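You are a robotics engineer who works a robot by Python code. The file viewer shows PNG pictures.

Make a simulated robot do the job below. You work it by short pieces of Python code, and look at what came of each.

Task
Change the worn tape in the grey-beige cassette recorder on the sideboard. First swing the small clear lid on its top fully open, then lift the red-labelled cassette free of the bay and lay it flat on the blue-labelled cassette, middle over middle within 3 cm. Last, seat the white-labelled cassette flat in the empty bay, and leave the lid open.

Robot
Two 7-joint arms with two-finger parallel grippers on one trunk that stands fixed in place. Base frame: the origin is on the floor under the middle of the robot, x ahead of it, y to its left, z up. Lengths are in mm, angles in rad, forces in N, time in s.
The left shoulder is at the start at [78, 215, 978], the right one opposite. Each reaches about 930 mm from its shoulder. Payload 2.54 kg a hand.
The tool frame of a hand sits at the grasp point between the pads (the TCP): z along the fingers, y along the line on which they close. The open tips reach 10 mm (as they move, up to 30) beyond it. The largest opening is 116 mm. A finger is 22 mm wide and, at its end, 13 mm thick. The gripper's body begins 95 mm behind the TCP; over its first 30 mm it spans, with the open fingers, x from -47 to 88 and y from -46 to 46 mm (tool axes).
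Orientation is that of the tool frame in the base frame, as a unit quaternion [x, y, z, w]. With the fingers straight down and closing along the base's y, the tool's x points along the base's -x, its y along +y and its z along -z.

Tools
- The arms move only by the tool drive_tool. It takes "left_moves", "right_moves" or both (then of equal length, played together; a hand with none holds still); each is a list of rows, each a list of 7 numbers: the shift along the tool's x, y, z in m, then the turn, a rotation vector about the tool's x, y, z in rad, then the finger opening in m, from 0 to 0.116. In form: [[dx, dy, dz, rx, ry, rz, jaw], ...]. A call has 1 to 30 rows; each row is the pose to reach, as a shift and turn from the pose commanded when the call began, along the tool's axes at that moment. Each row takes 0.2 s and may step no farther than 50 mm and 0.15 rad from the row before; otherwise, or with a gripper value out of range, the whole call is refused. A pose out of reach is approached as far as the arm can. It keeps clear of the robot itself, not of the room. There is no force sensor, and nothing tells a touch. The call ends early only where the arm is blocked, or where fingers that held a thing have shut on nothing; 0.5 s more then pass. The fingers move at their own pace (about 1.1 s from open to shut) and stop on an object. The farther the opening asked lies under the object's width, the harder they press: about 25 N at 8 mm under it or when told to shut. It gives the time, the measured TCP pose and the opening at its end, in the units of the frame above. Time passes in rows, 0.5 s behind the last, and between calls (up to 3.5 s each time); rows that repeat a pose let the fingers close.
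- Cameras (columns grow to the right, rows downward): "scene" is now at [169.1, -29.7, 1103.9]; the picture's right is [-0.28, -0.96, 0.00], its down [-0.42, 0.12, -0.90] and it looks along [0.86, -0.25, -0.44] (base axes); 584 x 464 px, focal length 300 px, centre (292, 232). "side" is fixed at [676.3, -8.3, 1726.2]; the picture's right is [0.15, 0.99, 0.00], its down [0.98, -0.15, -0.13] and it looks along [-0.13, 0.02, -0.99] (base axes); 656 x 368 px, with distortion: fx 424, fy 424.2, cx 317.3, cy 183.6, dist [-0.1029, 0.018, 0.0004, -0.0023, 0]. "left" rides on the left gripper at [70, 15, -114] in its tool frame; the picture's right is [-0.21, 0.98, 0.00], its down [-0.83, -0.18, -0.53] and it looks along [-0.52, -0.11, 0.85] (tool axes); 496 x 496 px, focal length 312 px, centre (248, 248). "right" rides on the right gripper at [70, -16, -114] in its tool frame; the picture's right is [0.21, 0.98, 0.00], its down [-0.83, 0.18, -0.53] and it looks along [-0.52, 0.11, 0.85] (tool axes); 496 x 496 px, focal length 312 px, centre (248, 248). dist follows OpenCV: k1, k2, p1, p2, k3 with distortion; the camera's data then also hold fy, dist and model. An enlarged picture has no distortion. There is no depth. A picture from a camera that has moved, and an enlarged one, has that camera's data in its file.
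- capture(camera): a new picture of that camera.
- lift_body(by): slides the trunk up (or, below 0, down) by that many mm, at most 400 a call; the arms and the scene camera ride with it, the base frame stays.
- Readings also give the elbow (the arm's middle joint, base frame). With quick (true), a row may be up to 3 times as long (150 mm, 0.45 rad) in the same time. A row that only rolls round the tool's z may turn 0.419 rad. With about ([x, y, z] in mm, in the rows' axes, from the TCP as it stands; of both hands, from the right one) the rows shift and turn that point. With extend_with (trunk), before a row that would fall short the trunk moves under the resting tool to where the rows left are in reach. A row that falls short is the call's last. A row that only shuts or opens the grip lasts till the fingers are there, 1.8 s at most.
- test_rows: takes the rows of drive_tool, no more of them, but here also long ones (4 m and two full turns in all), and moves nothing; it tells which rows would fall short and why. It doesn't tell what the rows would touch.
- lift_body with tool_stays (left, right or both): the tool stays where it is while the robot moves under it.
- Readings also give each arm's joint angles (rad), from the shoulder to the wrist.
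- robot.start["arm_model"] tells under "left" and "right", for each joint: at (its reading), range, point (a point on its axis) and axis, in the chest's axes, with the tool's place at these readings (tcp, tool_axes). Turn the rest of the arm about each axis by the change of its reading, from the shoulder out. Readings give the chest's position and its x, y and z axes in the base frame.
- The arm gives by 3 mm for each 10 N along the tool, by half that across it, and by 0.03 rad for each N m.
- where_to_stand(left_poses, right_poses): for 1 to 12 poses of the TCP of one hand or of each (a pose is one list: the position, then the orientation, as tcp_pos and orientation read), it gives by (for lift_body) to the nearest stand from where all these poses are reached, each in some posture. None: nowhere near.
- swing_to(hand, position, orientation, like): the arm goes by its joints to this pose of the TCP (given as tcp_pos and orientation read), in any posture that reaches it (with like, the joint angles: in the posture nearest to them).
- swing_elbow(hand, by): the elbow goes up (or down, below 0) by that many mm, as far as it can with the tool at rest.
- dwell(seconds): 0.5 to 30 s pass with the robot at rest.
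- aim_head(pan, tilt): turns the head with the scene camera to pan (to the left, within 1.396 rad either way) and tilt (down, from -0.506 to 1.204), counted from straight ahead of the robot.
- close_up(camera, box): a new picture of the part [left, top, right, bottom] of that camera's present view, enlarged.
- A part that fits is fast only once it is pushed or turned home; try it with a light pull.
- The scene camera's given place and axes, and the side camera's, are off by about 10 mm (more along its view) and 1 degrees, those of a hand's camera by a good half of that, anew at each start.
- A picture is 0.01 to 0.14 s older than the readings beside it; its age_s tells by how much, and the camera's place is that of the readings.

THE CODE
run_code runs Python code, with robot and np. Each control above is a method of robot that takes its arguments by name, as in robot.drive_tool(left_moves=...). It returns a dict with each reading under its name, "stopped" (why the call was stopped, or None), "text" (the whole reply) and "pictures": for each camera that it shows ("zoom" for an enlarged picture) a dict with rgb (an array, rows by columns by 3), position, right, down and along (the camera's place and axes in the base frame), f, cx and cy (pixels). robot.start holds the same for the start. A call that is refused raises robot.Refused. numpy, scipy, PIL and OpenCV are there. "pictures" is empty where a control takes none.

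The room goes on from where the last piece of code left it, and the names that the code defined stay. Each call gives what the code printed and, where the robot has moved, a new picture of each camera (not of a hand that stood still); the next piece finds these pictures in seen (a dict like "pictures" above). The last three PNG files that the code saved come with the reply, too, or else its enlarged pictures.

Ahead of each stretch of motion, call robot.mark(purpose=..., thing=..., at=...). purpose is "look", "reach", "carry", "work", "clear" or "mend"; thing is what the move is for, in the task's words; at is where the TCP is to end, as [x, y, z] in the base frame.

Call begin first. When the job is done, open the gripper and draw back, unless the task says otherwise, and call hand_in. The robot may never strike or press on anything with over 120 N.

Request:
begin()

```text
The code runs in /workdir/runs/start0.
time_s: 0.0
left_tcp_pos: [512.4, 200.4, 1130.4]
left_orientation: [0.0, 1.0, 0.001, 0.0]
left_grip_width: 116.1
left_joint angles: [2.454, 0.572, -1.841, 1.253, -0.925, 2.011, -2.416]
left_elbow: [274.5, 387.2, 1210.6]
right_tcp_pos: [440.0, -196.2, 1079.7]
right_orientation: [0.0, 1.0, -0.001, 0.0]
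right_grip_width: 115.8
right_joint angles: [2.443, 0.77, -1.74, 1.663, -0.89, 1.944, -2.171]
right_elbow: [251.0, -442.4, 1178.9]
trunk travel left (down, up): [-214.0, 75.0]
chest position: [47.3, 0.5, 977.8]
chest axes: [[1.0, 0.0, 0.0], [0.0, 1.0, 0.0], [0.0, 0.0, 1.0]]
head pan, tilt: [-0.286, 0.456]
at 0 s; pictures: scene, right, left, side
```

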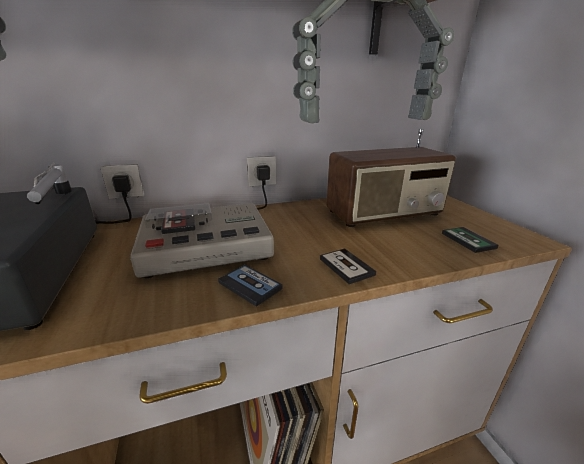

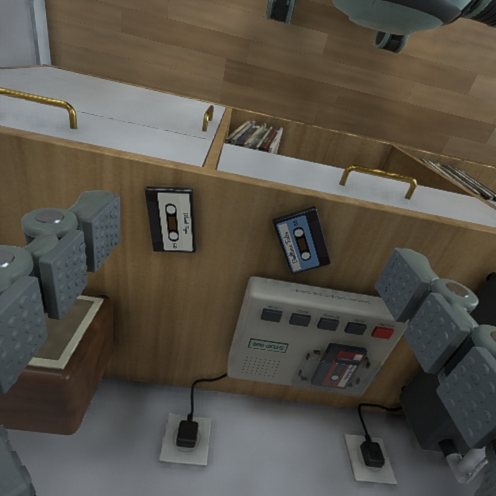

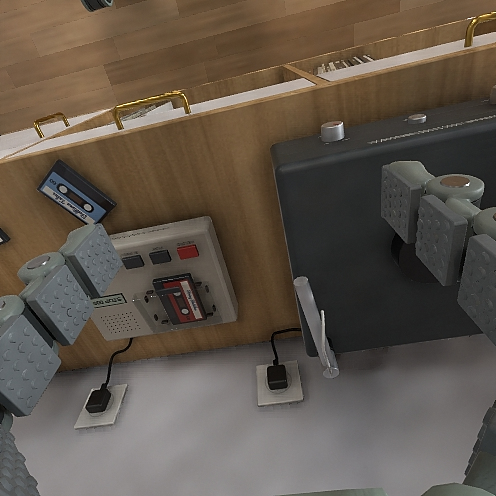

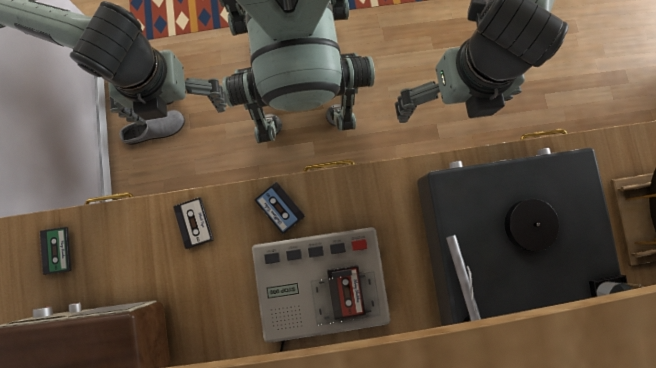

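```python
from PIL import Image
import json
print(robot.start.keys())
print(robot.start['arm_model'])
for k,v in robot.start['pictures'].items():
    print(k,{a:(b if a!='rgb' else b.shape) for a,b in v.items()})
def zoom(cam,box,name):
    r=robot.close_up(camera=cam,box=box)
    p=r['pictures']['zoom']
    Image.fromarray(p['rgb']).save(name+'.png')
    print(name,{a:(b if a!='rgb' else b.shape) for a,b in p.items()})
    return p
z1=zoom('side',[290,240,400,350],'z1')
z2=zoom('scene',[130,180,240,280],'z2')
z3=zoom('left',[130,240,240,350],'z3')
```

```text
dict_keys(['stopped', 'text', 'time_s', 'left_tcp_pos', 'left_orientation', 'left_grip_width', 'left_joint angles', 'left_elbow', 'right_tcp_pos', 'right_orientation', 'right_grip_width', 'right_joint angles', 'right_elbow', 'trunk travel left (down, up)', 'chest position', 'chest axes', 'head pan, tilt', 'pictures', 'arm_model'])
{'left': {'at': [2.45463, 0.57264, -1.8415, 1.2535, -0.92555, 2.00992, -2.41641], 'range': [[-1.15192, 2.96706], [-0.40143, 2.56563], [-2.56563, 2.56563], [0.03491, 2.51327], [-2.86234, 2.86234], [-2.00713, 2.00713], [-3.00197, 3.00197]], 'point': [[30.0, 150.6, 0.0], [30.0, 215.0, 0.0], [86.0, 271.9, 68.2], [227.3, 388.5, 232.1], [307.8, 338.5, 289.3], [464.4, 199.7, 387.6], [464.4, 199.7, 332.6]], 'axis': [[0.0, -1.0, 0.0], [-0.7732, 0.0, 0.6341], [-0.533, -0.5419, -0.6498], [0.6532, 0.2248, -0.7231], [-0.6773, 0.6003, -0.4252], [0.6633, 0.7484, 0.0], [-0.0001, 0.0, 1.0]], 'slides': [False, False, False, False, False, False, False], 'tcp': [464.4, 199.7, 152.6], 'tool_axes': [[-1.0, -0.0001, -0.0001], [-0.0001, 1.0, 0.0], [0.0001, 0.0, -1.0]]}, 'right': {'at': [2.44329, 0.77021, -1.74044, 1.66278, -0.89029, 1.94412, -2.17067], 'range': [[-1.15192, 2.96706], [-0.40143, 2.56563], [-2.56563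, 2.56563], [0.03491, 2.51327], [-2.86234, 2.86234], [-2.00713, 2.00713], [-3.00197, 3.00197]], 'point': [[30.0, -150.6, 0.0], [30.0, -215.0, 0.0], [78.5, -288.1, 57.7], [202.9, -444.6, 200.8], [270.3, -373.6, 252.2], [391.9, -195.9, 336.6], [391.9, -195.9, 281.6]], 'axis': [[0.0, -1.0, 0.0], [0.766, 0.0, -0.6429], [0.4614, -0.6963, 0.5497], [-0.6794, 0.1211, 0.7237], [0.5258, 0.7683, 0.365], [-0.8253, 0.5647, 0.0001], [0.0001, 0.0003, -1.0]], 'slides': [False, False, False, False, False, False, False], 'tcp': [391.9, -195.8, 101.6], 'tool_axes': [[-1.0, 0.0002, -0.0001], [0.0002, 1.0, 0.0003], [0.0001, 0.0003, -1.0]]}}
scene {'position': array([ 169.1,  -29.7, 1103.9]), 'right': array([-0.2824, -0.9593,  0.    ]), 'down': array([-0.4225,  0.1244, -0.8978]), 'along': array([ 0.8613, -0.2535, -0.4404]), 'f': 300.3, 'cx': 292.0, 'cy': 232.0, 'age_s': 0.044, 'rgb': (464, 584, 3)}
right {'position': array([ 369.6, -211.5, 1194.1]), 'right': array([-2.142e-01,  9.768e-01,  5.000e-04]), 'down': array([0.8251, 0.1807, 0.5352]), 'along': array([ 0.5228,  0.1151, -0.8447]), 'f': 312.0, 'cx': 248.0, 'cy': 248.0, 'age_s': 0.024, 'rgb': (496, 496, 3)}
left {'position': array([ 440.9,  214.4, 1245.2]), 'right': array([ 2.147e-01,  9.767e-01, -4.000e-04]), 'down': array([ 0.8259, -0.1814,  0.5338]), 'along': array([ 0.5212, -0.115 , -0.8456]), 'f': 312.0, 'cx': 248.0, 'cy': 248.0, 'age_s': 0.034, 'rgb': (496, 496, 3)}
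side {'position': array([ 676.3,   -8.3, 1726.2]), 'right': array([0.1526, 0.9883, 0.    ]), 'down': array([ 0.9798, -0.1513, -0.1309]), 'along': array([-0.1294,  0.02  , -0.9914]), 'f': 424.0, 'cx': 317.3, 'cy': 183.6, 'fy': 424.2, 'dist': array([-0.1029,  0.018 ,  0.0004, -0.0023,  0.    ]), 'model': 'radial', 'age_s': 0.04, 'rgb': (368, 656, 3)}
z1 {'position': array([ 676.3,   -8.3, 1726.2]), 'right': array([0.1526, 0.9883, 0.    ]), 'down': array([ 0.9798, -0.1513, -0.1309]), 'along': array([-0.1294,  0.02  , -0.9914]), 'f': 1396.3, 'cx': 234.0, 'cy': -186.0, 'age_s': 0.04, 'rgb': (373, 656, 3)}
z2 {'position': array([ 169.1,  -29.7, 1103.9]), 'right': array([-0.2824, -0.9593,  0.    ]), 'down': array([-0.4225,  0.1244, -0.8978]), 'along': array([ 0.8613, -0.2535, -0.4404]), 'f': 1393.6, 'cx': 788.5, 'cy': 241.3, 'age_s': 0.044, 'rgb': (464, 584, 3)}
z3 {'position': array([ 440.9,  214.4, 1245.2]), 'right': array([ 2.147e-01,  9.767e-01, -4.000e-04]), 'down': array([ 0.8259, -0.1814,  0.5338]), 'along': array([ 0.5212, -0.115 , -0.8456]), 'f': 1406.9, 'cx': 532.1, 'cy': 36.1, 'age_s': 0.034, 'rgb': (496, 496, 3)}
at 0 s; pictures: z1.png, z2.png, z3.png
```

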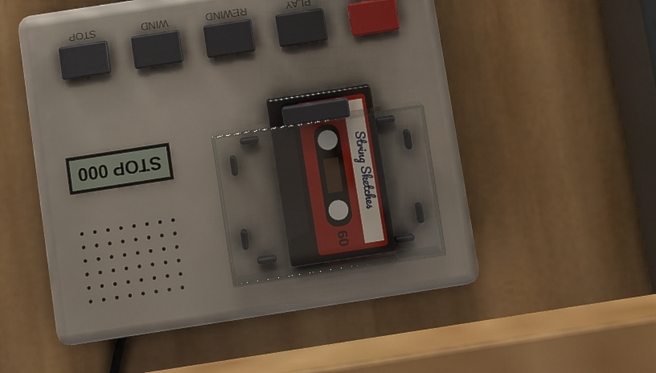

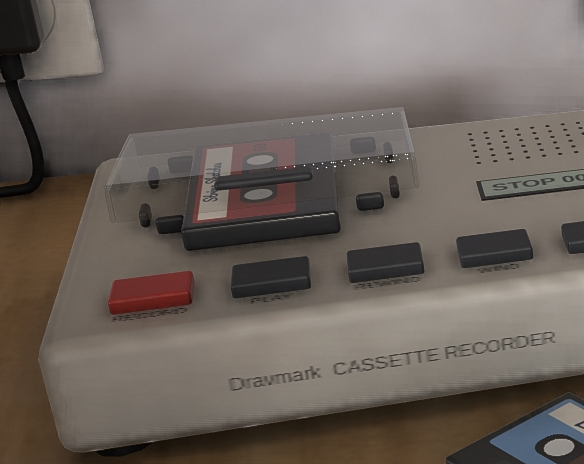

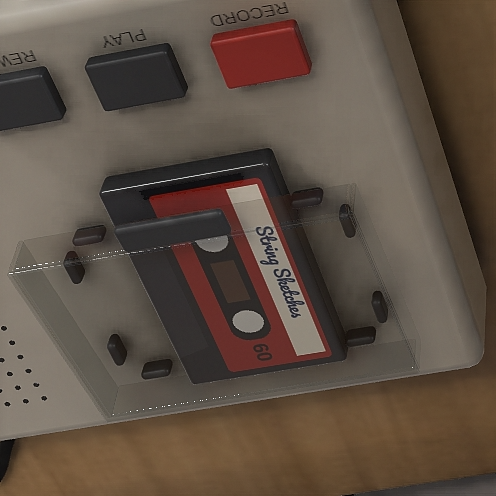

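```python
z4=zoom('right',[290,325,380,415],'z4')
z5=zoom('scene',[140,195,225,245],'z5')
z6=zoom('side',[305,258,385,330],'z6')
```

```text
z4 {'position': array([ 369.6, -211.5, 1194.1]), 'right': array([-2.142e-01,  9.768e-01,  5.000e-04]), 'down': array([0.8251, 0.1807, 0.5352]), 'along': array([ 0.5228,  0.1151, -0.8447]), 'f': 1719.6, 'cx': -231.5, 'cy': -424.4, 'age_s': 0.024, 'rgb': (496, 496, 3)}
z5 {'position': array([ 169.1,  -29.7, 1103.9]), 'right': array([-0.2824, -0.9593,  0.    ]), 'down': array([-0.4225,  0.1244, -0.8978]), 'along': array([ 0.8613, -0.2535, -0.4404]), 'f': 2063.5, 'cx': 1044.3, 'cy': 314.4, 'age_s': 0.044, 'rgb': (464, 584, 3)}
z6 {'position': array([ 676.3,   -8.3, 1726.2]), 'right': array([0.1526, 0.9883, 0.    ]), 'down': array([ 0.9798, -0.1513, -0.1309]), 'along': array([-0.1294,  0.02  , -0.9914]), 'f': 2138.9, 'cx': 185.0, 'cy': -376.4, 'age_s': 0.04, 'rgb': (373, 656, 3)}
at 0 s; pictures: z4.png, z5.png, z6.png
```

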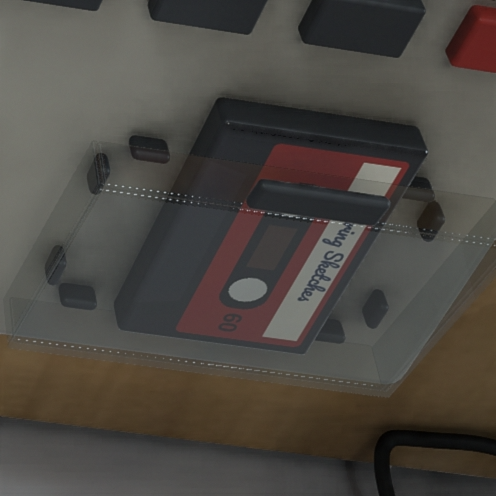

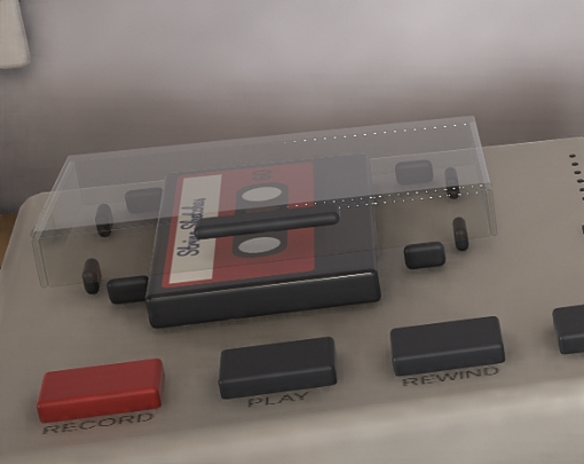

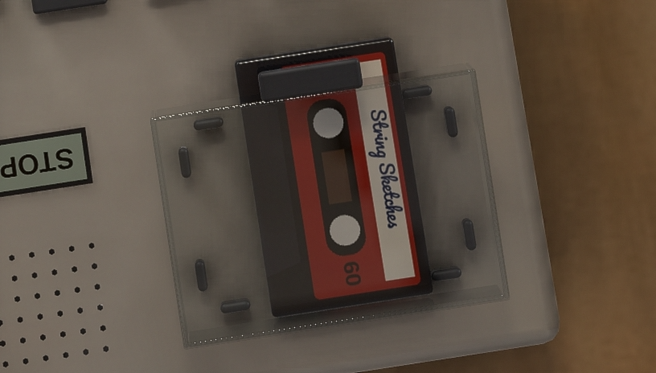

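```python
import cv2
from scipy.spatial.transform import Rotation as R
from scipy.optimize import least_squares
np.set_printoptions(precision=3,suppress=True)
def ray(p,u,v):
    if 'dist' in p:
        K=np.array([[p['f'],0,p['cx']],[0,p['fy'],p['cy']],[0,0,1]])
        x,y=cv2.undistortPoints(np.array([[[u,v]]],float),K,p['dist'])[0,0]
    else:
        x=(u-p['cx'])/p['f'];y=(v-p['cy'])/p['f']
    d=p['right']*x+p['down']*y+p['along']
    return np.array(p['position'],float),d/np.linalg.norm(d)
def proj(p,X):
    d=np.array(X,float)-p['position']
    x=d@p['right']/(d@p['along']);y=d@p['down']/(d@p['along'])
    if 'dist' in p:
        k1,k2,p1,p2,k3=p['dist'];r2=x*x+y*y
        s=1+k1*r2+k2*r2*r2
        x,y=x*s+2*p1*x*y+p2*(r2+2*x*x),y*s+p1*(r2+2*y*y)+2*p2*x*y
    return np.array([x*p['f']+p['cx'],y*p.get('fy',p['f'])+p['cy']]).T
def tri(obs):
    A=np.zeros((3,3));b=np.zeros(3);rs=[ray(*o) for o in obs]
    for o,d in rs:
        M=np.eye(3)-np.outer(d,d);A+=M;b+=M@o
    X=np.linalg.solve(A,b)
    return X,np.array([np.linalg.norm(np.cross(X-o,d)) for o,d in rs])
def onz(p,u,v,z):
    o,d=ray(p,u,v);return o+d*(z-o[2])/d[2]
pts={
 'post_fr(y-)':[(z6,208,122),(z5,424,247),(z4,149,154),(z3,89,237)],
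 'post_br':[(z6,235,305),(z5,413,164),(z4,78,302),(z3,156,371)],
 'post_rf':[(z6,184,162),(z5,460,223),(z4,100,176),(z3,72,269)],
 'post_rb':[(z6,201,274),(z5,451,171),(z4,58,268),(z3,116,351)],
 'post_lf':[(z6,451,121),(z5,91,265),(z4,434,224),(z3,346,222)],
 'post_lb':[(z6,469,234),(z5,104,210),(z4,378,312),(z3,378,308)],
 'hub_back':[(z6,345,229),(z5,261,193),(z4,247,290),(z3,247,321)],
 'cas_fr':[(z6,236,61),(z5,378,272),(z4,214,118),(z3,102,192)],
 'cas_fl':[(z6,393,39),(z5,147,297),(z4,428,150),(z3,274,164)],
 'tab_fr':[(z6,259,72),(z5,339,216),(z4,258,184),(z3,115,229)],
 'tab_fl':[(z6,359,59),(z5,195,232),(z4,390,203),(z3,225,212)],
 'lid_fr':[(z6,152,118),(z5,493,184),(z4,98,192),(z3,9,274)],
 'lid_br':[(z6,186,347),(z5,474,116),(z4,12,349)],
 'lid_fl':[(z6,474,68),(z5,33,236),(z3,352,208)],
 'lid_bl':[(z6,510,298),(z5,68,157),(z4,390,396)],
}
for k,o in pts.items(): print(k,*tri(o))
zb=zoom('side',[160,170,320,260],'z7')
zc=zoom('right',[135,140,345,350],'z8')
zd=zoom('scene',[205,225,390,320],'z9')
```

```text
post_fr(y-) [751.718 -13.429 851.687] [10.644  3.513  4.368 16.03 ]
post_br [823.291 -13.057 851.297] [10.625  4.423  5.405 16.792]
post_rf [764.976 -24.862 852.099] [11.254  4.168  3.962 16.407]
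post_rb [808.98  -24.396 852.068] [11.012  4.618  4.476 16.74 ]
post_lf [765.562  81.406 851.308] [11.456  2.962  4.902 16.049]
post_lb [810.049  81.638 850.818] [11.305  2.843  5.632 16.504]
hub_back [800.354  33.367 855.974] [10.75   3.046  5.495 16.192]
cas_fr [730.487   0.018 854.08 ] [10.005  3.53   3.61  15.297]
cas_fl [730.995  63.749 854.352] [10.45   3.115  4.329 14.665]
tab_fr [734.236   8.611 871.913] [10.366  2.444  4.588 15.203]
tab_fl [735.301  48.005 871.265] [10.428  2.121  4.918 14.737]
lid_fr [745.228 -34.996 872.837] [10.256  2.726  4.971 15.535]
lid_br [844.12  -30.532 861.471] [3.511 1.504 3.006]
lid_fl [746.558  90.185 866.46 ] [10.673  6.09  14.675]
lid_bl [844.191  96.981 860.833] [3.317 1.824 4.47 ]
z7 {'position': array([ 676.3,   -8.3, 1726.2]), 'right': array([0.153, 0.988, 0.   ]), 'down': array([ 0.98 , -0.151, -0.131]), 'along': array([-0.129,  0.02 , -0.991]), 'f': 1712.5, 'cx': 644.7, 'cy': 57.6, 'age_s': 0.04, 'rgb': (373, 656, 3)}
z8 {'position': array([ 369.6, -211.5, 1194.1]), 'right': array([-0.214,  0.977,  0.001]), 'down': array([0.825, 0.181, 0.535]), 'along': array([ 0.523,  0.115, -0.845]), 'f': 737.0, 'cx': 266.9, 'cy': 255.1, 'age_s': 0.024, 'rgb': (496, 496, 3)}
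z9 {'position': array([ 169.1,  -29.7, 1103.9]), 'right': array([-0.282, -0.959,  0.   ]), 'down': array([-0.422,  0.124, -0.898]), 'along': array([ 0.861, -0.254, -0.44 ]), 'f': 948.1, 'cx': 274.6, 'cy': 104.2, 'age_s': 0.044, 'rgb': (464, 584, 3)}
at 0 s; pictures: z7.png, z8.png, z9.png
```

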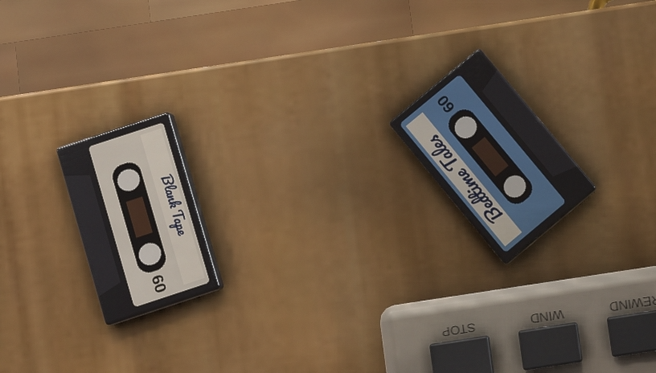

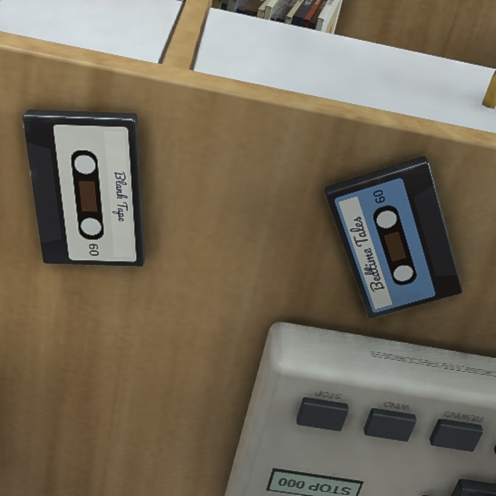

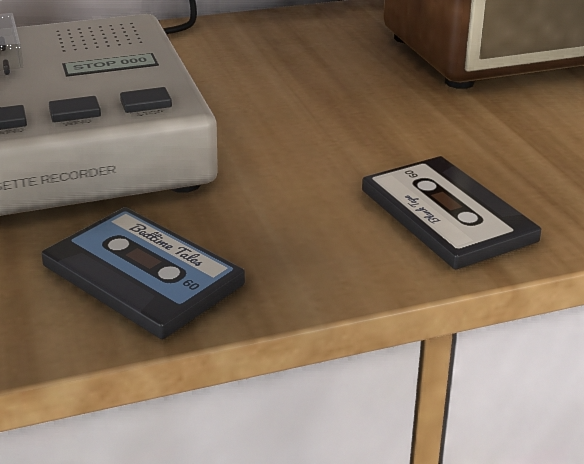

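```python
S0=dict(robot.start['pictures'])
robot.mark(purpose='look',thing='cassette recorder and the shelf above it',at=[440,-196,1080])
r=robot.aim_head(pan=-0.08,tilt=0.25)
print(r['text'])
```

```text
time_s: 1.1
left_tcp_pos: [512.4, 200.4, 1130.4]
left_orientation: [0.0, 1.0, 0.001, 0.0]
left_grip_width: 116.1
left_joint angles: [2.454, 0.572, -1.841, 1.253, -0.925, 2.011, -2.416]
left_elbow: [274.5, 387.2, 1210.6]
right_tcp_pos: [440.0, -196.2, 1079.7]
right_orientation: [0.0, 1.0, -0.001, 0.0]
right_grip_width: 115.8
right_joint angles: [2.443, 0.77, -1.74, 1.663, -0.89, 1.944, -2.171]
right_elbow: [251.0, -442.4, 1178.9]
trunk travel left (down, up): [-214.0, 75.0]
chest position: [47.3, 0.5, 977.8]
chest axes: [[1.0, 0.0, 0.0], [0.0, 1.0, 0.0], [0.0, 0.0, 1.0]]
head pan, tilt: [-0.082, 0.251]
at 1 s; pictures: scene, side
```

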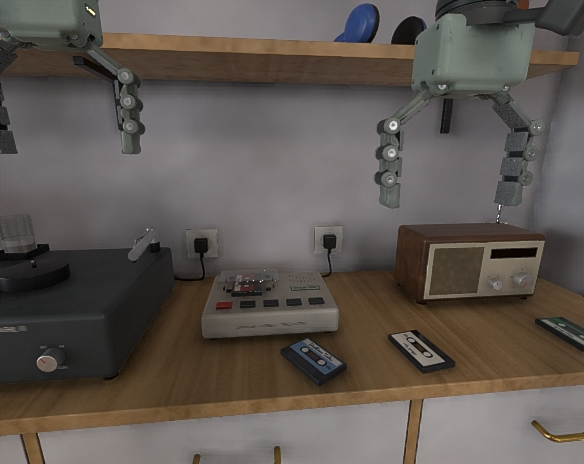

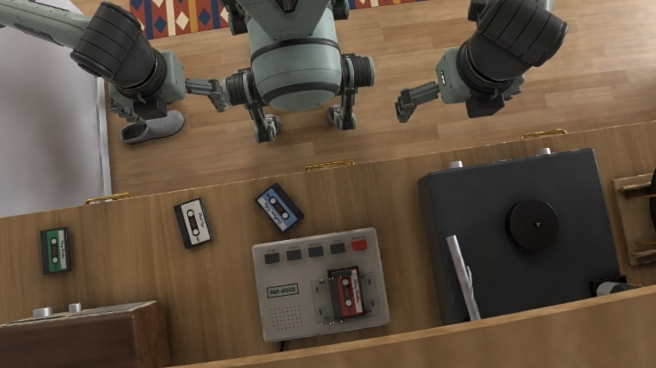

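```python
S1=dict(seen)
print({a:b for a,b in S1['scene'].items() if a!='rgb'})
# shelf front top edge: line along y at (x,z)
def line_xz(obs):
    A=[];b=[]
    for p,u,v in obs:
        o,d=ray(p,u,v);n=np.array([d[2],-d[0]]);n/=np.linalg.norm(n);A.append(n);b.append(n@o[[0,2]])
    return np.linalg.lstsq(np.array(A),np.array(b),rcond=None)[0]
print('shelf front top',line_xz([(S1['scene'],200,37),(S1['scene'],350,43),(S1['side'],450,326),(S1['side'],300,352)]))
print('table front',line_xz([(S1['scene'],200,409),(S1['scene'],400,388),(S1['side'],450,151),(S1['side'],200,189)]))
za=zoom('scene',[195,255,345,345],'za')
zb2=zoom('scene',[212,258,292,308],'zb')
zc2=zoom('scene',[270,315,470,395],'zc')
```

```text
{'position': array([ 175.7,   -8.8, 1125.9]), 'right': array([-0.082, -0.997,  0.   ]), 'down': array([-0.248,  0.02 , -0.969]), 'along': array([ 0.965, -0.079, -0.249]), 'f': 300.3, 'cx': 292.0, 'cy': 232.0, 'age_s': 0.022}
shelf front top [ 776.21  1323.085]
table front [526.48  792.425]
za {'position': array([ 175.7,   -8.8, 1125.9]), 'right': array([-0.082, -0.997,  0.   ]), 'down': array([-0.248,  0.02 , -0.969]), 'along': array([ 0.965, -0.079, -0.249]), 'f': 1169.3, 'cx': 377.7, 'cy': -32.7, 'age_s': 0.022, 'rgb': (464, 584, 3)}
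zb {'position': array([ 175.7,   -8.8, 1125.9]), 'right': array([-0.082, -0.997,  0.   ]), 'down': array([-0.248,  0.02 , -0.969]), 'along': array([ 0.965, -0.079, -0.249]), 'f': 2192.5, 'cx': 584.0, 'cy': -140.3, 'age_s': 0.022, 'rgb': (464, 584, 3)}
zc {'position': array([ 175.7,   -8.8, 1125.9]), 'right': array([-0.082, -0.997,  0.   ]), 'down': array([-0.248,  0.02 , -0.969]), 'along': array([ 0.965, -0.079, -0.249]), 'f': 877.0, 'cx': 64.2, 'cy': -127.2, 'age_s': 0.022, 'rgb': (464, 584, 3)}
at 1 s; pictures: za.png, zb.png, zc.png
```

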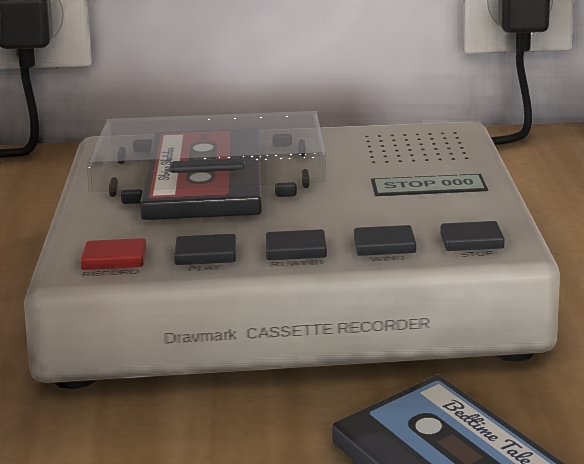

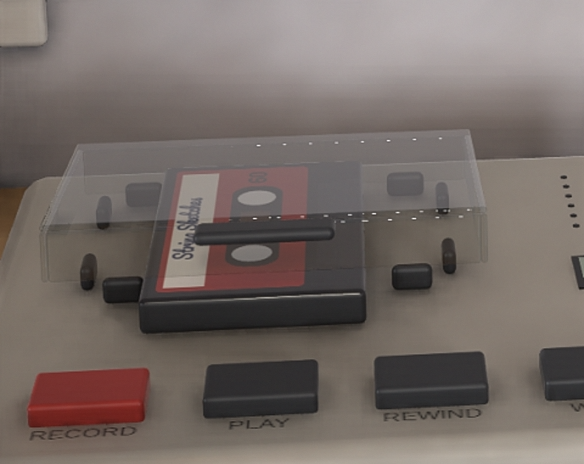

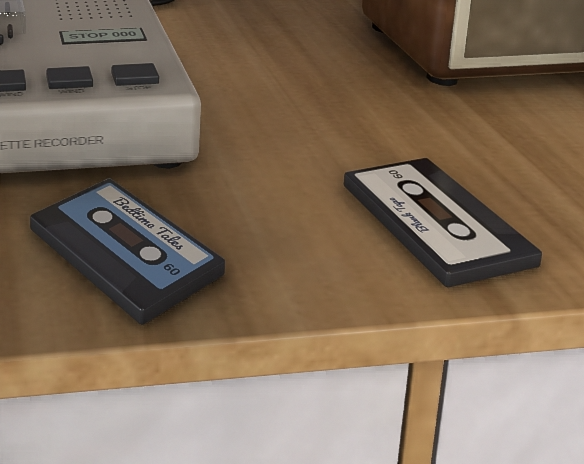

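```python
g1=zoom('scene',[365,70,555,220],'g1')
g2=zoom('right',[0,170,150,320],'g2')
g3=zoom('right',[360,230,496,366],'g3')
```

```text
g1 {'position': array([ 175.7,   -8.8, 1125.9]), 'right': array([-0.082, -0.997,  0.   ]), 'down': array([-0.248,  0.02 , -0.969]), 'along': array([ 0.965, -0.079, -0.249]), 'f': 923.1, 'cx': -224.4, 'cy': 499.4, 'age_s': 0.022, 'rgb': (464, 584, 3)}
g2 {'position': array([ 369.6, -211.4, 1194. ]), 'right': array([-0.214,  0.977,  0.001]), 'down': array([0.825, 0.181, 0.535]), 'along': array([ 0.523,  0.115, -0.845]), 'f': 1031.8, 'cx': 820.1, 'cy': 257.9, 'age_s': 0.036, 'rgb': (496, 496, 3)}
g3 {'position': array([ 369.6, -211.4, 1194. ]), 'right': array([-0.214,  0.977,  0.001]), 'down': array([0.825, 0.181, 0.535]), 'along': array([ 0.523,  0.115, -0.845]), 'f': 1138.0, 'cx': -408.5, 'cy': 65.6, 'age_s': 0.036, 'rgb': (496, 496, 3)}
at 1 s; pictures: g1.png, g2.png, g3.png
```

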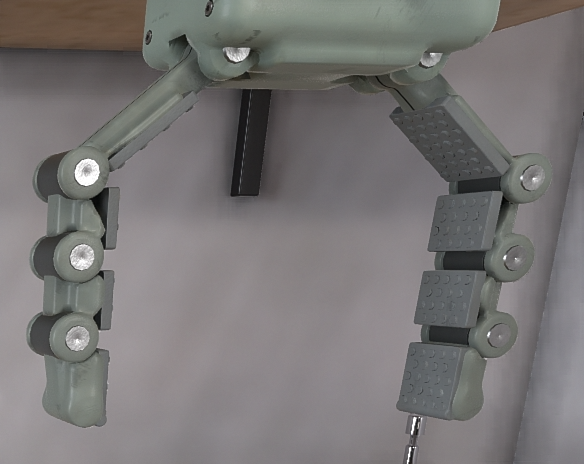

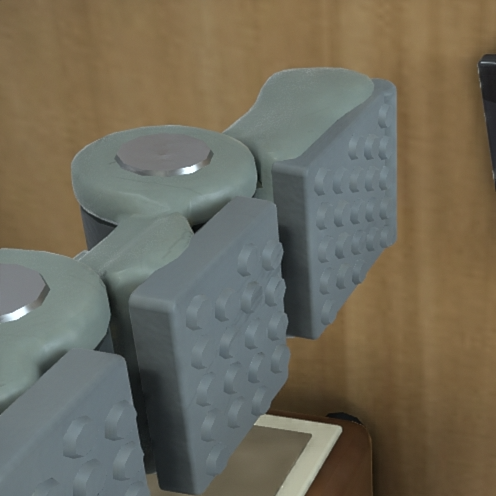

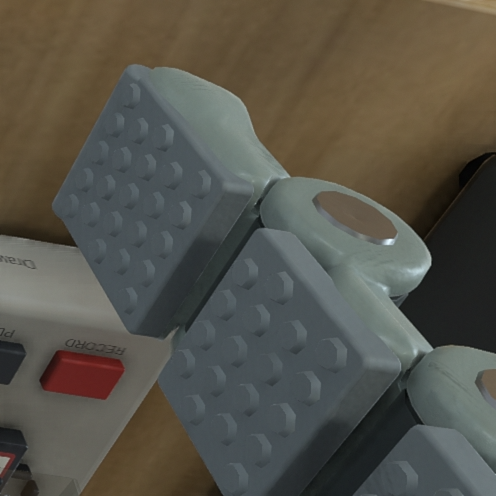

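```python
def onplane(p,u,v,n,c):
    o,d=ray(p,u,v);n=np.array(n,float);return o+d*(c-n@o)/(n@d)
tcp0=np.array(robot.start['right_tcp_pos']);R0=R.from_quat(robot.start['right_orientation'])
for nm,(u,v) in dict(pivL=(236,52),j1L=(88,172),j2L=(82,257),j3L=(78,338),tipL=(105,425),pivR=(431,57),j1R=(533,177),j2R=(516,257),j3R=(500,335),tipR=(450,419)).items():
    X=onplane(g1,u,v,[1,0,0],440-12);print(nm,R0.inv().apply(X-tcp0))
print()
for nm,p,(u,v),yy in [('tip+x',g2,(396,82),-58),('tip-x',g2,(396,238),-58),('base+x',g2,(308,168),-58),('base-x',g2,(317,337),-58),('tip+x',g3,(128,66),58),('tip-x',g3,(52,210),58),('base+x',g3,(226,186),58),('base-x',g3,(131,333),58)]:
    X=onplane(p,u,v,[0,1,0],tcp0[1]+yy);print(nm,R0.inv().apply(X-tcp0))
for k in ['position','right','down','along']:
    print(k,R0.inv().apply(S0['right'][k]-(tcp0 if k=='position' else 0)))
```

```text
pivL [ 12.     45.737 -99.597]
j1L [ 12.     83.112 -69.694]
j2L [ 12.     82.942 -47.786]
j3L [ 12.     82.279 -25.98 ]
tipL [12.    72.314 -1.326]
pivR [ 12.     -8.554 -99.162]
j1R [ 12.    -44.216 -69.058]
j2R [ 12.    -43.706 -47.589]
j3R [ 12.    -43.365 -25.782]
tipR [ 12.    -32.639  -1.429]

tip+x [  6.966 -57.976  12.131]
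tip-x [-17.431 -57.976  12.089]
base+x [  8.532 -58.03  -15.183]
base-x [-14.681 -58.03  -15.121]
tip+x [16.745 57.986 -7.061]
tip-x [-3.813 57.984 -7.822]
base+x [ 17.508  57.941 -29.467]
base-x [ -2.133  57.941 -29.65 ]
position [  70.4    -15.529 -114.369]
right [ 0.214  0.977 -0.002]
down [-0.825  0.18  -0.536]
along [-0.523  0.117  0.844]
at 1 s; pictures: none, as the robot has not moved
```

```python
h1=zoom('left',[20,205,140,325],'h1')
h2=zoom('left',[365,145,485,265],'h2')
h3=zoom('left',[25,140,215,330],'h3')
```

```text
h1 {'position': array([ 440.9,  214.4, 1245.2]), 'right': array([ 0.215,  0.977, -0.001]), 'down': array([ 0.826, -0.181,  0.534]), 'along': array([ 0.521, -0.115, -0.846]), 'f': 1289.7, 'cx': 942.4, 'cy': 177.7, 'age_s': 0.046, 'rgb': (496, 496, 3)}
h2 {'position': array([ 440.9,  214.4, 1245.2]), 'right': array([ 0.215,  0.977, -0.001]), 'down': array([ 0.826, -0.181,  0.534]), 'along': array([ 0.521, -0.115, -0.846]), 'f': 1289.7, 'cx': -483.6, 'cy': 425.7, 'age_s': 0.046, 'rgb': (496, 496, 3)}
h3 {'position': array([ 440.9,  214.4, 1245.2]), 'right': array([ 0.215,  0.977, -0.001]), 'down': array([ 0.826, -0.181,  0.534]), 'along': array([ 0.521, -0.115, -0.846]), 'f': 814.5, 'cx': 582.1, 'cy': 281.9, 'age_s': 0.046, 'rgb': (496, 496, 3)}
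at 1 s; pictures: h1.png, h2.png, h3.png
```

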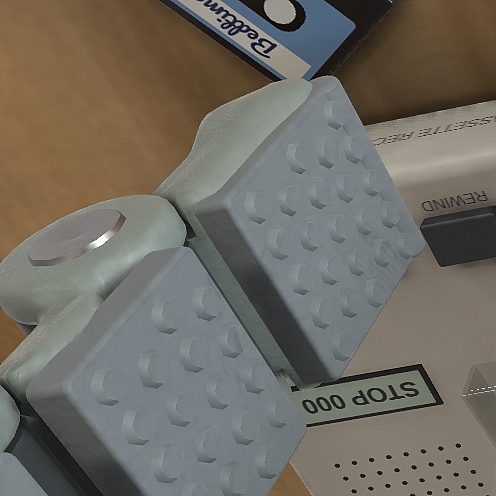

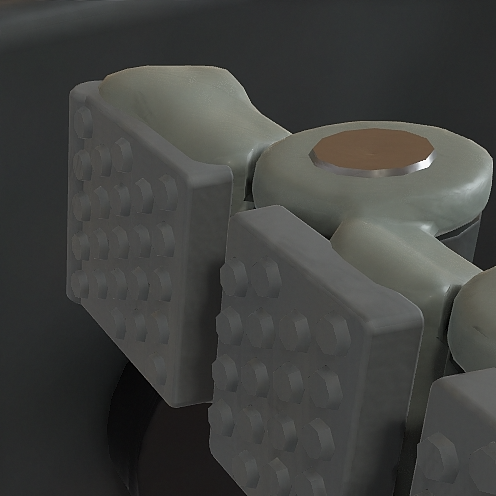

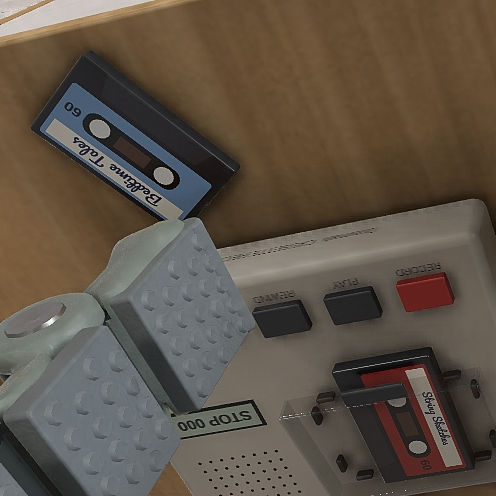

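```python
for p in [z1,z6,zb,S0['side']]: p['cam']='side'
for p in [z2,z5,zd,za,zb2,zc2,g1,S0['scene'],S1['scene']]: p['cam']='scene'
for p in [z4,zc,g2,g3,S0['right']]: p['cam']='right'
for p in [z3,h1,h2,h3,S0['left']]: p['cam']='left'
OBS={
 'post_fr':[(z6,208,122),(z5,424,245),(z4,150,156),(z3,89,238),(zb2,412,265)],
 'post_br':[(z6,235,305),(z5,413,162),(z4,79,304),(z3,155,373),(zb2,405,173)],
 'post_rf':[(z6,184,162),(z5,460,222),(z4,102,178),(z3,71,271),(zb2,448,245)],
 'post_rb':[(z6,201,274),(z5,451,171),(z4,59,269),(z3,114,352),(zb2,442,188)],
 'post_lf':[(z6,451,121),(z5,90,265),(z4,436,226),(z3,346,223),(zb2,88,261)],
 'post_lb':[(z6,469,234),(z5,103,210),(z4,380,314),(z3,377,310),(zb2,103,202)],
 'red_hub_back':[(z6,345,229),(z5,261,193),(z4,247,290),(z3,247,321),(zb2,257,198)],
 'red_fr':[(z6,236,61),(z5,378,272),(z4,218,120),(z3,102,192),(zb2,365,291)],
 'red_fl':[(z6,393,39),(z5,147,297),(z4,428,150),(z3,274,164),(zb2,139,304)],
 'red_lab_fl':[(z6,379,59),(z5,176,284),(z4,403,167),(z3,256,184),(zb2,161,288)],
 'red_lab_bl':[(z6,415,277),(z5,190,177),(z4,294,342),(z3,326,351),(zb2,178,174)],
 'red_lab_br':[(z6,386,281),(z5,222,174),(z4,262,337),(z3,298,355),(zb2,219,173)],
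 'tab_fr':[(z6,259,72),(z5,339,216),(z4,258,184),(z3,115,229),(zb2,334,230)],
 'tab_fl':[(z6,359,59),(z5,195,232),(z4,390,203),(z3,225,212),(zb2,194,237)],
 'lid_fr':[(z6,151,118),(z5,494,184),(z4,95,191),(z3,9,274),(zb2,487,207)],
 'lid_br':[(z6,186,347),(z5,475,116),(zb2,471,129)],
 'lid_fl':[(z6,474,68),(z5,32,236),(zb2,40,229)],
 'lid_bl':[(z6,510,298),(z5,68,157),(z4,390,396),(zb2,78,145)],
 'wh_hub_f':[(zb,128,180),(zc,85,163),(zd,467,217),(zc2,458,230)],
 'wh_hub_b':[(zb,149,253),(zc,91,227),(zd,426,185),(zc2,412,188)],
 'wh_fr':[(zb,57,149),(zc,23,115),(zd,541,229),(zc2,542,252)],
 'wh_fl':[(zb,170,113),(zc,135,119),(zd,455,257),(zc2,447,274)],
 'wh_bl':[(zb,220,289),(zc,141,265),(zd,362,177),(zc2,344,172)],
 'wh_br':[(zb,107,325),(zc,43,263),(zd,440,156),(zc2,427,158)],
 'bl_hub_f':[(zb,465,127),(zc,386,219),(zd,169,273),(zc2,151,253),(h3,99,129)],
 'bl_hub_b':[(zb,514,186),(zc,403,273),(zd,118,244),(zc2,102,216),(h3,163,177)],
 'bl_fr':[(zb,390,125),(zc,325,190),(zd,245,269),(zc2,225,260),(h3,31,129)],
 'bl_fl':[(zb,480,49),(zc,427,160),(zd,163,325),(zc2,141,311),(h3,85,54)],
 'bl_bl':[(zb,597,189),(zc,463,292),(zd,41,252),(zc2,30,216),(h3,237,170)],
 'bl_br':[(zb,507,264),(zc,369,318),(zd,125,209),(zc2,110,178)],
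}
def pose_of(r,h): return np.array(r[h+'_tcp_pos'],float),R.from_quat(r[h+'_orientation'])
PR0=pose_of(robot.start,'right');PL0=pose_of(robot.start,'left')
# pad obs: (pic,u,v,pose,sx,y,which z)
PAD=[(g2,397,81,PR0,1,-58,0),(g2,397,240,PR0,-1,-58,0),(g2,309,167,PR0,1,-58,1),(g2,318,338,PR0,-1,-58,1),
     (g3,127,64,PR0,1,58,0),(g3,50,210,PR0,-1,58,0),(g3,226,187,PR0,1,58,1),(g3,131,335,PR0,-1,58,1),
     (h1,337,75,PL0,1,-58,0),(h1,426,240,PL0,-1,-58,0),(h1,224,208,PL0,1,-58,1),(h1,338,381,PL0,-1,-58,1),
     (h2,68,89,PL0,1,58,0),(h2,66,296,PL0,-1,58,0),(h2,190,183,PL0,1,58,1),(h2,170,408,PL0,-1,58,1),
     (g1,106,426,PR0,1,58,0),(g1,450,420,PR0,1,-58,0),(g1,396,408,PR0,-1,-58,0),(g1,108,349,PR0,1,58,1),(g1,464,346,PR0,1,-58,1),(g1,409,343,PR0,-1,-58,1)]
CAMS=['side','scene','right','left']
CAL={c:np.zeros(6) for c in CAMS}
def cor(p,cal=None):
    e=(cal or CAL)[p['cam']]
    M=np.stack([p['right'],p['down'],p['along']],1)
    U,_,Vt=np.linalg.svd(M);M=U@Vt
    M2=M@R.from_rotvec(e[3:]).as_matrix()
    q={k:v for k,v in p.items()}
    q['position']=p['position']+M@e[:3];q['right'],q['down'],q['along']=M2.T
    return q
F0=dict(side=424,scene=300.3,right=312,left=312)
def sig(p): return np.hypot(1.2,0.25*p['f']/F0[p['cam']])
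def BA(verbose=True):
    global CAL,P,GP
    names=list(OBS)
    x0=np.concatenate([np.concatenate([CAL[c] for c in CAMS]),[11,5,-20]]+[tri([(cor(p),u,v) for p,u,v in OBS[n]])[0] for n in names])
    def res(x):
        cal={c:x[6*i:6*i+6] for i,c in enumerate(CAMS)};wx,zt,zb_=x[24:27];X=x[27:].reshape(-1,3)
        cache={}
        def C(p):
            if id(p) not in cache: cache[id(p)]=cor(p,cal)
            return cache[id(p)]
        out=[]
        for c in CAMS:
            s=1 if c in('side','scene') else .55
            out+=list(cal[c]/(s*np.array([6,6,10,.011,.011,.011])))
        out.append((wx-11)/.5)
        for n,Xi in zip(names,X):
            for p,u,v in OBS[n]: out+=list((proj(C(p),Xi)-[u,v])/sig(p))
        for p,u,v,(t,Rt),sx,y,w in PAD:
            out+=list((proj(C(p),t+Rt.apply([sx*wx,y,[zt,zb_][w]]))-[u,v])/(2.0*sig(p)))
        return np.array(out)
    s=least_squares(res,x0,loss='soft_l1',f_scale=2,x_scale='jac')
    x=s.x;CAL={c:x[6*i:6*i+6] for i,c in enumerate(CAMS)};GP=x[24:27];P=dict(zip(names,x[27:].reshape(-1,3)))
    sd=np.sqrt(np.diag(np.linalg.inv(s.jac.T@s.jac)))
    if verbose:
        print('rms',np.sqrt(np.mean(s.fun**2)),'pad',GP,sd[24:27])
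        for c in CAMS: print(c,CAL[c][:3],np.degrees(CAL[c][3:]))
        for i,n in enumerate(names): print(n,P[n].round(1),sd[27+3*i:30+3*i].round(1),[round(float(np.linalg.norm(proj(cor(p),P[n])-[u,v])),1) for p,u,v in OBS[n]])
BA()
```

```text
rms 0.7594743422613988 pad [ 10.684   6.151 -17.354] [0.109 2.785 2.771]
side [-2.297  3.033 11.71 ] [ 0.5   -0.356 -0.479]
scene [ -1.658   8.712 -19.659] [0.055 1.233 0.201]
right [-4.464 -0.569  7.248] [ 0.572 -0.144  0.112]
left [ 5.044  8.004 10.139] [-0.472  0.008 -0.217]
post_fr [755.  -17.  845.2] [2.  0.8 3.5] [0.7, 0.3, 1.1, 1.6, 1.3]
post_br [825.6 -16.8 845.7] [2.3 0.9 3.6] [0.3, 1.1, 0.7, 0.9, 0.4]
post_rf [767.9 -28.5 845.7] [2.  0.8 3.5] [2.1, 1.2, 2.4, 0.9, 0.8]
post_rb [811.3 -28.3 845.8] [2.2 0.9 3.6] [2.0, 1.7, 2.0, 1.2, 0.4]
post_lf [767.5  78.5 845.4] [2.1 0.7 3.5] [1.7, 1.2, 1.7, 0.8, 0.4]
post_lb [811.3  78.5 845.5] [2.3 0.8 3.6] [2.0, 0.4, 1.7, 1.8, 1.0]
red_hub_back [802.7  30.  849.3] [2.2 0.8 3.5] [0.3, 2.1, 1.4, 2.0, 2.2]
red_fr [733.7  -3.2 847.3] [1.9 0.7 3.4] [2.9, 0.5, 3.9, 1.9, 2.2]
red_fl [733.7  60.6 847.3] [1.9 0.7 3.4] [1.6, 3.2, 1.5, 3.6, 1.1]
red_lab_fl [739.6  53.9 849.1] [1.9 0.7 3.4] [1.0, 5.2, 2.9, 1.6, 3.1]
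red_lab_bl [824.8  54.2 848.9] [2.3 0.8 3.6] [0.7, 4.3, 1.6, 0.8, 6.6]
red_lab_br [824.5  43.  849. ] [2.3 0.8 3.6] [0.2, 1.3, 1.6, 0.9, 1.3]
tab_fr [737.5   5.3 865. ] [1.8 0.7 3.4] [1.5, 0.5, 1.6, 1.1, 1.3]
tab_fl [738.1  44.9 864.6] [1.9 0.7 3.4] [1.3, 0.6, 0.3, 2.0, 1.1]
lid_fr [749.1 -39.2 865.5] [1.9 0.8 3.4] [2.4, 1.7, 2.6, 1.1, 0.7]
lid_br [836.8 -38.5 855.6] [2.3 1.  3.7] [1.5, 0.5, 1.7]
lid_fl [747.4  88.6 865. ] [2.1 0.8 3.3] [0.4, 0.2, 0.3]
lid_bl [836.5  89.3 855.5] [2.4 0.8 3.6] [0.5, 0.9, 1.4, 1.4]
wh_hub_f [ 573.9 -281.1  793.1] [1.5 1.2 3.7] [1.0, 0.6, 0.9, 0.1]
wh_hub_b [ 614.9 -273.7  794. ] [1.7 1.3 3.8] [1.2, 0.7, 1.1, 0.1]
wh_fr [ 551.6 -318.2  792.1] [1.5 1.3 3.7] [0.3, 0.5, 0.9, 1.1]
wh_fl [ 540.8 -255.9  791.7] [1.4 1.1 3.6] [0.2, 0.2, 0.5, 0.8]
wh_bl [ 638.8 -239.7  791.6] [1.7 1.2 3.8] [0.7, 1.5, 0.9, 0.6]
wh_br [ 649.3 -301.2  791.9] [1.8 1.4 3.8] [0.5, 0.6, 1.3, 1.1]
bl_hub_f [571.8 -98.1 793.4] [1.5 0.8 3.5] [0.2, 0.3, 1.2, 0.4, 0.5]
bl_hub_b [607.4 -75.9 793.7] [1.6 0.8 3.5] [0.7, 0.1, 1.2, 0.4, 1.2]
bl_fr [ 563.9 -138.7  791.7] [1.5 0.8 3.5] [1.4, 3.5, 1.2, 0.3, 0.1]
bl_fl [530.6 -85.1 791.4] [1.4 0.7 3.4] [0.7, 1.1, 1.9, 0.6, 1.4]
bl_bl [614.6 -32.5 791.4] [1.6 0.7 3.5] [0.9, 0.2, 0.5, 0.8, 1.2]
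bl_br [647.9 -86.2 791.1] [1.8 0.8 3.6] [0.9, 0.3, 1.1, 1.5]
at 1 s; pictures: none, as the robot has not moved
```

```python
J={}
for nm,(u,v) in dict(pivL=(236,50),j1L=(88,172),j2L=(82,257),j3L=(78,338),pivR=(431,55),j1R=(533,177),j2R=(516,257),j3R=(500,335)).items():
    X=onplane(cor(g1),u,v,[1,0,0],440-12);J[nm]=R0.inv().apply(X-tcp0);print(nm,J[nm])
lat=((J['j1L']-J['pivL'])[1]-(J['j1R']-J['pivR'])[1])/2;ax=((J['j1L']-J['pivL'])[2]+(J['j1R']-J['pivR'])[2])/2
LL=np.hypot(lat,ax);print(lat,ax,LL)
def ext(w): return np.sqrt(LL**2-(lat-(116-w)/2)**2)-ax
def ztip(w): return GP[1]+ext(w)
print([(w,round(ztip(w),1)) for w in (116,110,100,80,64,56,40,0)])
RD=R.from_quat([0,1,0,0])
def ori(tilt,yaw=0): return R.from_euler('z',yaw,degrees=True)*R.from_euler('y',-tilt,degrees=True)*RD
CMD=[np.array(robot.start['right_tcp_pos'],float),RD,116.]
def rows_for(poses,base=None):
    p0,r0=(base or CMD)[:2]
    return [[float(a) for a in list(r0.inv().apply(np.array(p)-p0)/1000)+list((r0.inv()*r).as_rotvec())+[w/1000]] for p,r,w in poses]
def tcp_for(X,c,r): return np.array(X,float)-r.apply(c)
keys={'lid0':(tcp_for([742,25,863],[6.5,0,20.5],ori(65)),ori(65),40),
 'lid1':(tcp_for([800,25,928],[6.5,0,20.5],ori(50)),ori(50),40),
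 'lid2':(tcp_for([880,25,926],[6.5,0,20.5],ori(47)),ori(47),40),
 'redup':(tcp_for([770,29,900],[0,0,23],ori(25)),ori(25),64),
 'red':(tcp_for([788,29,845],[0,0,23],ori(22)),ori(22),64),
 'blue':(tcp_for([590,-85,800],[0,0,23],ori(22,32)),ori(22,32),64),
 'white':(tcp_for([595,-279,788],[0,0,14],ori(22,99.7)),ori(22,99.7),100),
 'whiteup':(tcp_for([700,-100,900],[0,0,14],ori(22,50)),ori(22,50),100),
 'bay':(tcp_for([790,25,845],[0,0,14],ori(22,0)),ori(22,0),100)}
print(robot.test_rows(right_moves=rows_for(list(keys.values())))['text'])
print(robot.where_to_stand(right_poses=[[float(a) for a in list(p)+list(r.as_quat())] for p,r,w in keys.values()])['text'])
```

```text
pivL [  12.      29.596 -102.256]
j1L [ 12.     70.853 -68.76 ]
j2L [ 12.     70.623 -44.806]
j3L [ 12.     69.85  -20.966]
pivR [  12.     -30.964 -102.188]
j1R [ 12.    -71.229 -68.625]
j2R [ 12.    -70.686 -44.887]
j3R [ 12.    -70.336 -20.782]
40.76093271287971 33.53005531409135 52.77990379860437
[(116, np.float64(6.2)), (110, np.float64(9.5)), (100, np.float64(14.0)), (80, np.float64(20.2)), (64, np.float64(23.3)), (56, np.float64(24.3)), (40, np.float64(25.3)), (0, np.float64(22.5))]
right hand would fall short: row 7, 8, 9 (row 7: joint 7 at its end (1 is at the shoulder); short by 148.0 mm and 0.908 rad; another posture of the arm reaches the last pose; with extend_with the robot looks for a place from which the rows are in reach)
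by: None
at 1 s; pictures: scene, side
```

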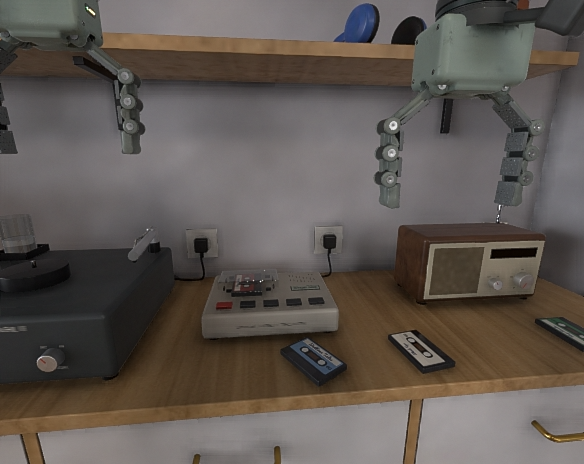

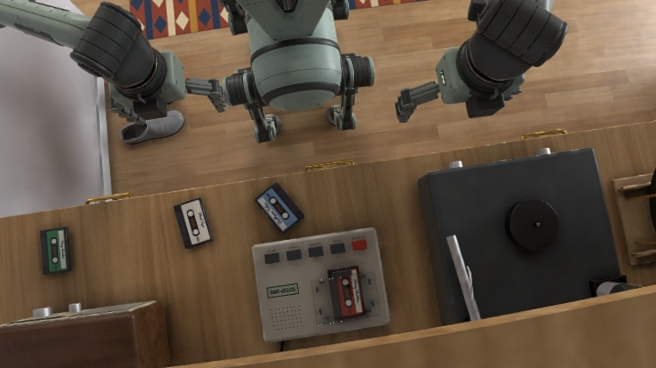

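```python
AM=robot.start['arm_model']
def fk(q,h='right',chest=(47.3,.5,977.8)):
    m=AM[h];Rr=np.eye(3);t=np.zeros(3);pts=[]
    for i in range(7):
        p=np.array(m['point'][i]);a=np.array(m['axis'][i]);a=a/np.linalg.norm(a)
        pts.append(Rr@p+t+chest)
        Ri=R.from_rotvec(a*(q[i]-m['at'][i])).as_matrix()
        t=t+Rr@(p-Ri@p);Rr=Rr@Ri
    return Rr@np.array(m['tcp'])+t+chest,R.from_matrix(Rr@np.array(m['tool_axes']).T),pts
def ik(p,r,q0,ez,h='right',chest=(47.3,.5,977.8)):
    def f(q):
        a,b,pts=fk(q,h,chest)
        return np.concatenate([a-p,300*(b*r.inv()).as_rotvec(),[0.02*(pts[3][2]-ez)],0.01*(q-q0)])
    s=least_squares(f,q0);return s.x,np.linalg.norm(s.fun[:6]),fk(s.x,h,chest)[2][3]
q0=np.array(robot.start['right_joint angles'])
keys['white2']=(tcp_for([595,-279,788],[0,0,14],ori(22,-80.3)),ori(22,-80.3),100)
for k,(p,r,w) in keys.items():
    q=q0.copy()
    for ez in (1150,1050,950,850):
        q,e,el=ik(p,r,q,ez);print(k,ez,q.round(2),round(e,1),el.round())
for k in ['white','white2','bay','lid2']:
    p,r,w=keys[k];print(k,robot.where_to_stand(right_poses=[[float(a) for a in list(p)+list(r.as_quat())]])['text'])
```

```text
lid0 1150 [ 2.12  0.11 -2.26  1.65 -2.34  1.01 -1.15] 0.0 [ 382. -237. 1150.]
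lid0 1050 [ 1.8   0.28 -1.85  1.65 -2.54  1.25 -1.46] 0.0 [ 412. -292. 1050.]
lid0 950 [ 1.48  0.3  -1.47  1.65 -2.76  1.4  -1.75] 0.0 [ 416. -300.  950.]
lid0 850 [ 1.17  0.21 -1.08  1.65 -3.02  1.48 -2.07] 0.0 [ 399. -270.  850.]
lid1 1150 [ 2.11  0.08 -2.13  1.19 -1.7   0.92 -1.9 ] 0.0 [ 383. -224. 1150.]
lid1 1050 [ 1.78  0.17 -1.55  1.19 -2.16  1.26 -2.04] 0.0 [ 418. -254. 1050.]
lid1 950 [ 1.46  0.07 -1.    1.19 -2.62  1.49 -2.29] 0.0 [ 427. -223.  950.]
lid1 850 [ 1.16 -0.39 -0.17  1.19 -3.46  1.55 -2.85] 0.0 [380. -78. 866.]
lid2 1150 [ 2.05 -0.33 -2.98  0.52 -0.4   0.75 -2.59] 0.0 [ 380.  -98. 1111.]
lid2 1050 [ 1.78 -0.1  -1.61  0.52 -1.93  1.07 -2.41] 0.0 [ 416. -158. 1050.]
lid2 950 [ 1.5  -0.37 -0.03  0.52 -3.42  1.25 -2.79] 0.0 [404. -88. 974.]
lid2 850 [ 1.5  -0.37 -0.03  0.53 -3.42  1.25 -2.79] 0.2 [404. -88. 973.]
redup 1150 [ 2.13 -0.12 -2.37  0.8  -0.85  1.13 -2.45] 0.0 [ 378. -159. 1150.]
redup 1050 [ 1.77  0.01 -1.42  0.8  -1.84  1.51 -2.36] 0.0 [ 420. -197. 1050.]
redup 950 [ 1.43 -0.28 -0.34  0.8  -3.    1.81 -2.7 ] 0.0 [ 412. -113.  950.]
redup 850 [ 1.41 -0.39 -0.06  0.8  -3.31  1.81 -2.82] 0.1 [399. -80. 945.]
red 1150 [ 2.07 -0.34 -2.96  0.62 -0.16  1.06 -2.71] 0.0 [ 376.  -96. 1118.]
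red 1050 [ 1.79 -0.07 -1.71  0.62 -1.56  1.36 -2.44] 0.0 [ 418. -171. 1050.]
red 950 [ 1.43 -0.28 -0.34  0.62 -2.99  1.69 -2.71] 0.0 [ 411. -110.  950.]
red 850 [ 1.41 -0.37 -0.06  0.62 -3.28  1.69 -2.81] 0.1 [402. -86. 946.]
blue 1150 [ 2.23  0.6  -2.23  1.87 -1.32  0.87 -2.58] 0.0 [ 321. -398. 1150.]
blue 1050 [ 1.85  0.73 -1.74  1.87 -1.58  1.21 -2.54] 0.0 [ 342. -433. 1050.]
blue 950 [ 1.45  0.71 -1.24  1.87 -1.8   1.51 -2.58] 0.0 [ 355. -427.  950.]
blue 850 [ 1.1   0.52 -0.78  1.87 -2.06  1.84 -2.7 ] 0.0 [ 360. -378.  850.]
white 1150 [ 2.29  0.66 -2.74  1.38 -0.41  1.15 -4.85] 0.0 [ 301. -423. 1150.]
white 1050 [ 1.94  0.92 -2.02  1.38 -0.95  1.39 -4.54] 0.0 [ 291. -483. 1050.]
white 950 [ 1.41  0.94 -1.21  1.38 -1.33  1.68 -4.41] 0.0 [ 298. -486.  950.]
white 850 [ 1.02  0.69 -0.47  1.38 -1.78  2.05 -4.4 ] 0.0 [ 321. -431.  850.]
whiteup 1150 [ 2.17  0.45 -2.17  1.24 -0.85  1.11 -3.44] 0.0 [ 351. -350. 1150.]
whiteup 1050 [ 1.8   0.54 -1.51  1.24 -1.38  1.42 -3.29] 0.0 [ 380. -376. 1050.]
whiteup 950 [ 1.45  0.4  -0.85  1.24 -1.88  1.78 -3.31] 0.0 [ 404. -338.  950.]
whiteup 850 [ 1.22 -0.07 -0.03  1.24 -2.81  2.16 -3.71] 0.0 [ 412. -189.  878.]
bay 1150 [ 2.04 -0.33 -2.98  0.6  -0.16  1.06 -2.72] 0.0 [ 381.  -97. 1109.]
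bay 1050 [ 1.79 -0.08 -1.78  0.6  -1.5   1.33 -2.46] 0.0 [ 417. -168. 1050.]
bay 950 [ 1.43 -0.28 -0.35  0.6  -2.97  1.66 -2.72] 0.0 [ 411. -112.  950.]
bay 850 [ 1.41 -0.36 -0.06  0.6  -3.28  1.66 -2.81] 0.1 [403. -89. 946.]
white2 1150 [ 2.21  0.54 -2.41  1.62 -1.33  1.36 -0.91] 0.0 [ 333. -382. 1150.]
white2 1050 [ 1.86  0.72 -1.86  1.62 -1.66  1.71 -0.89] 0.0 [ 344. -431. 1050.]
white2 950 [ 1.45  0.72 -1.29  1.62 -1.97  2.02 -0.96] 0.0 [ 352. -431.  950.]
white2 850 [ 1.09  0.54 -0.74  1.62 -2.44  2.3  -1.21] 0.0 [ 357. -383.  850.]
white by: 0.0
white2 by: 0.0
bay by: None
lid2 by: None
at 1 s; pictures: scene, side
```

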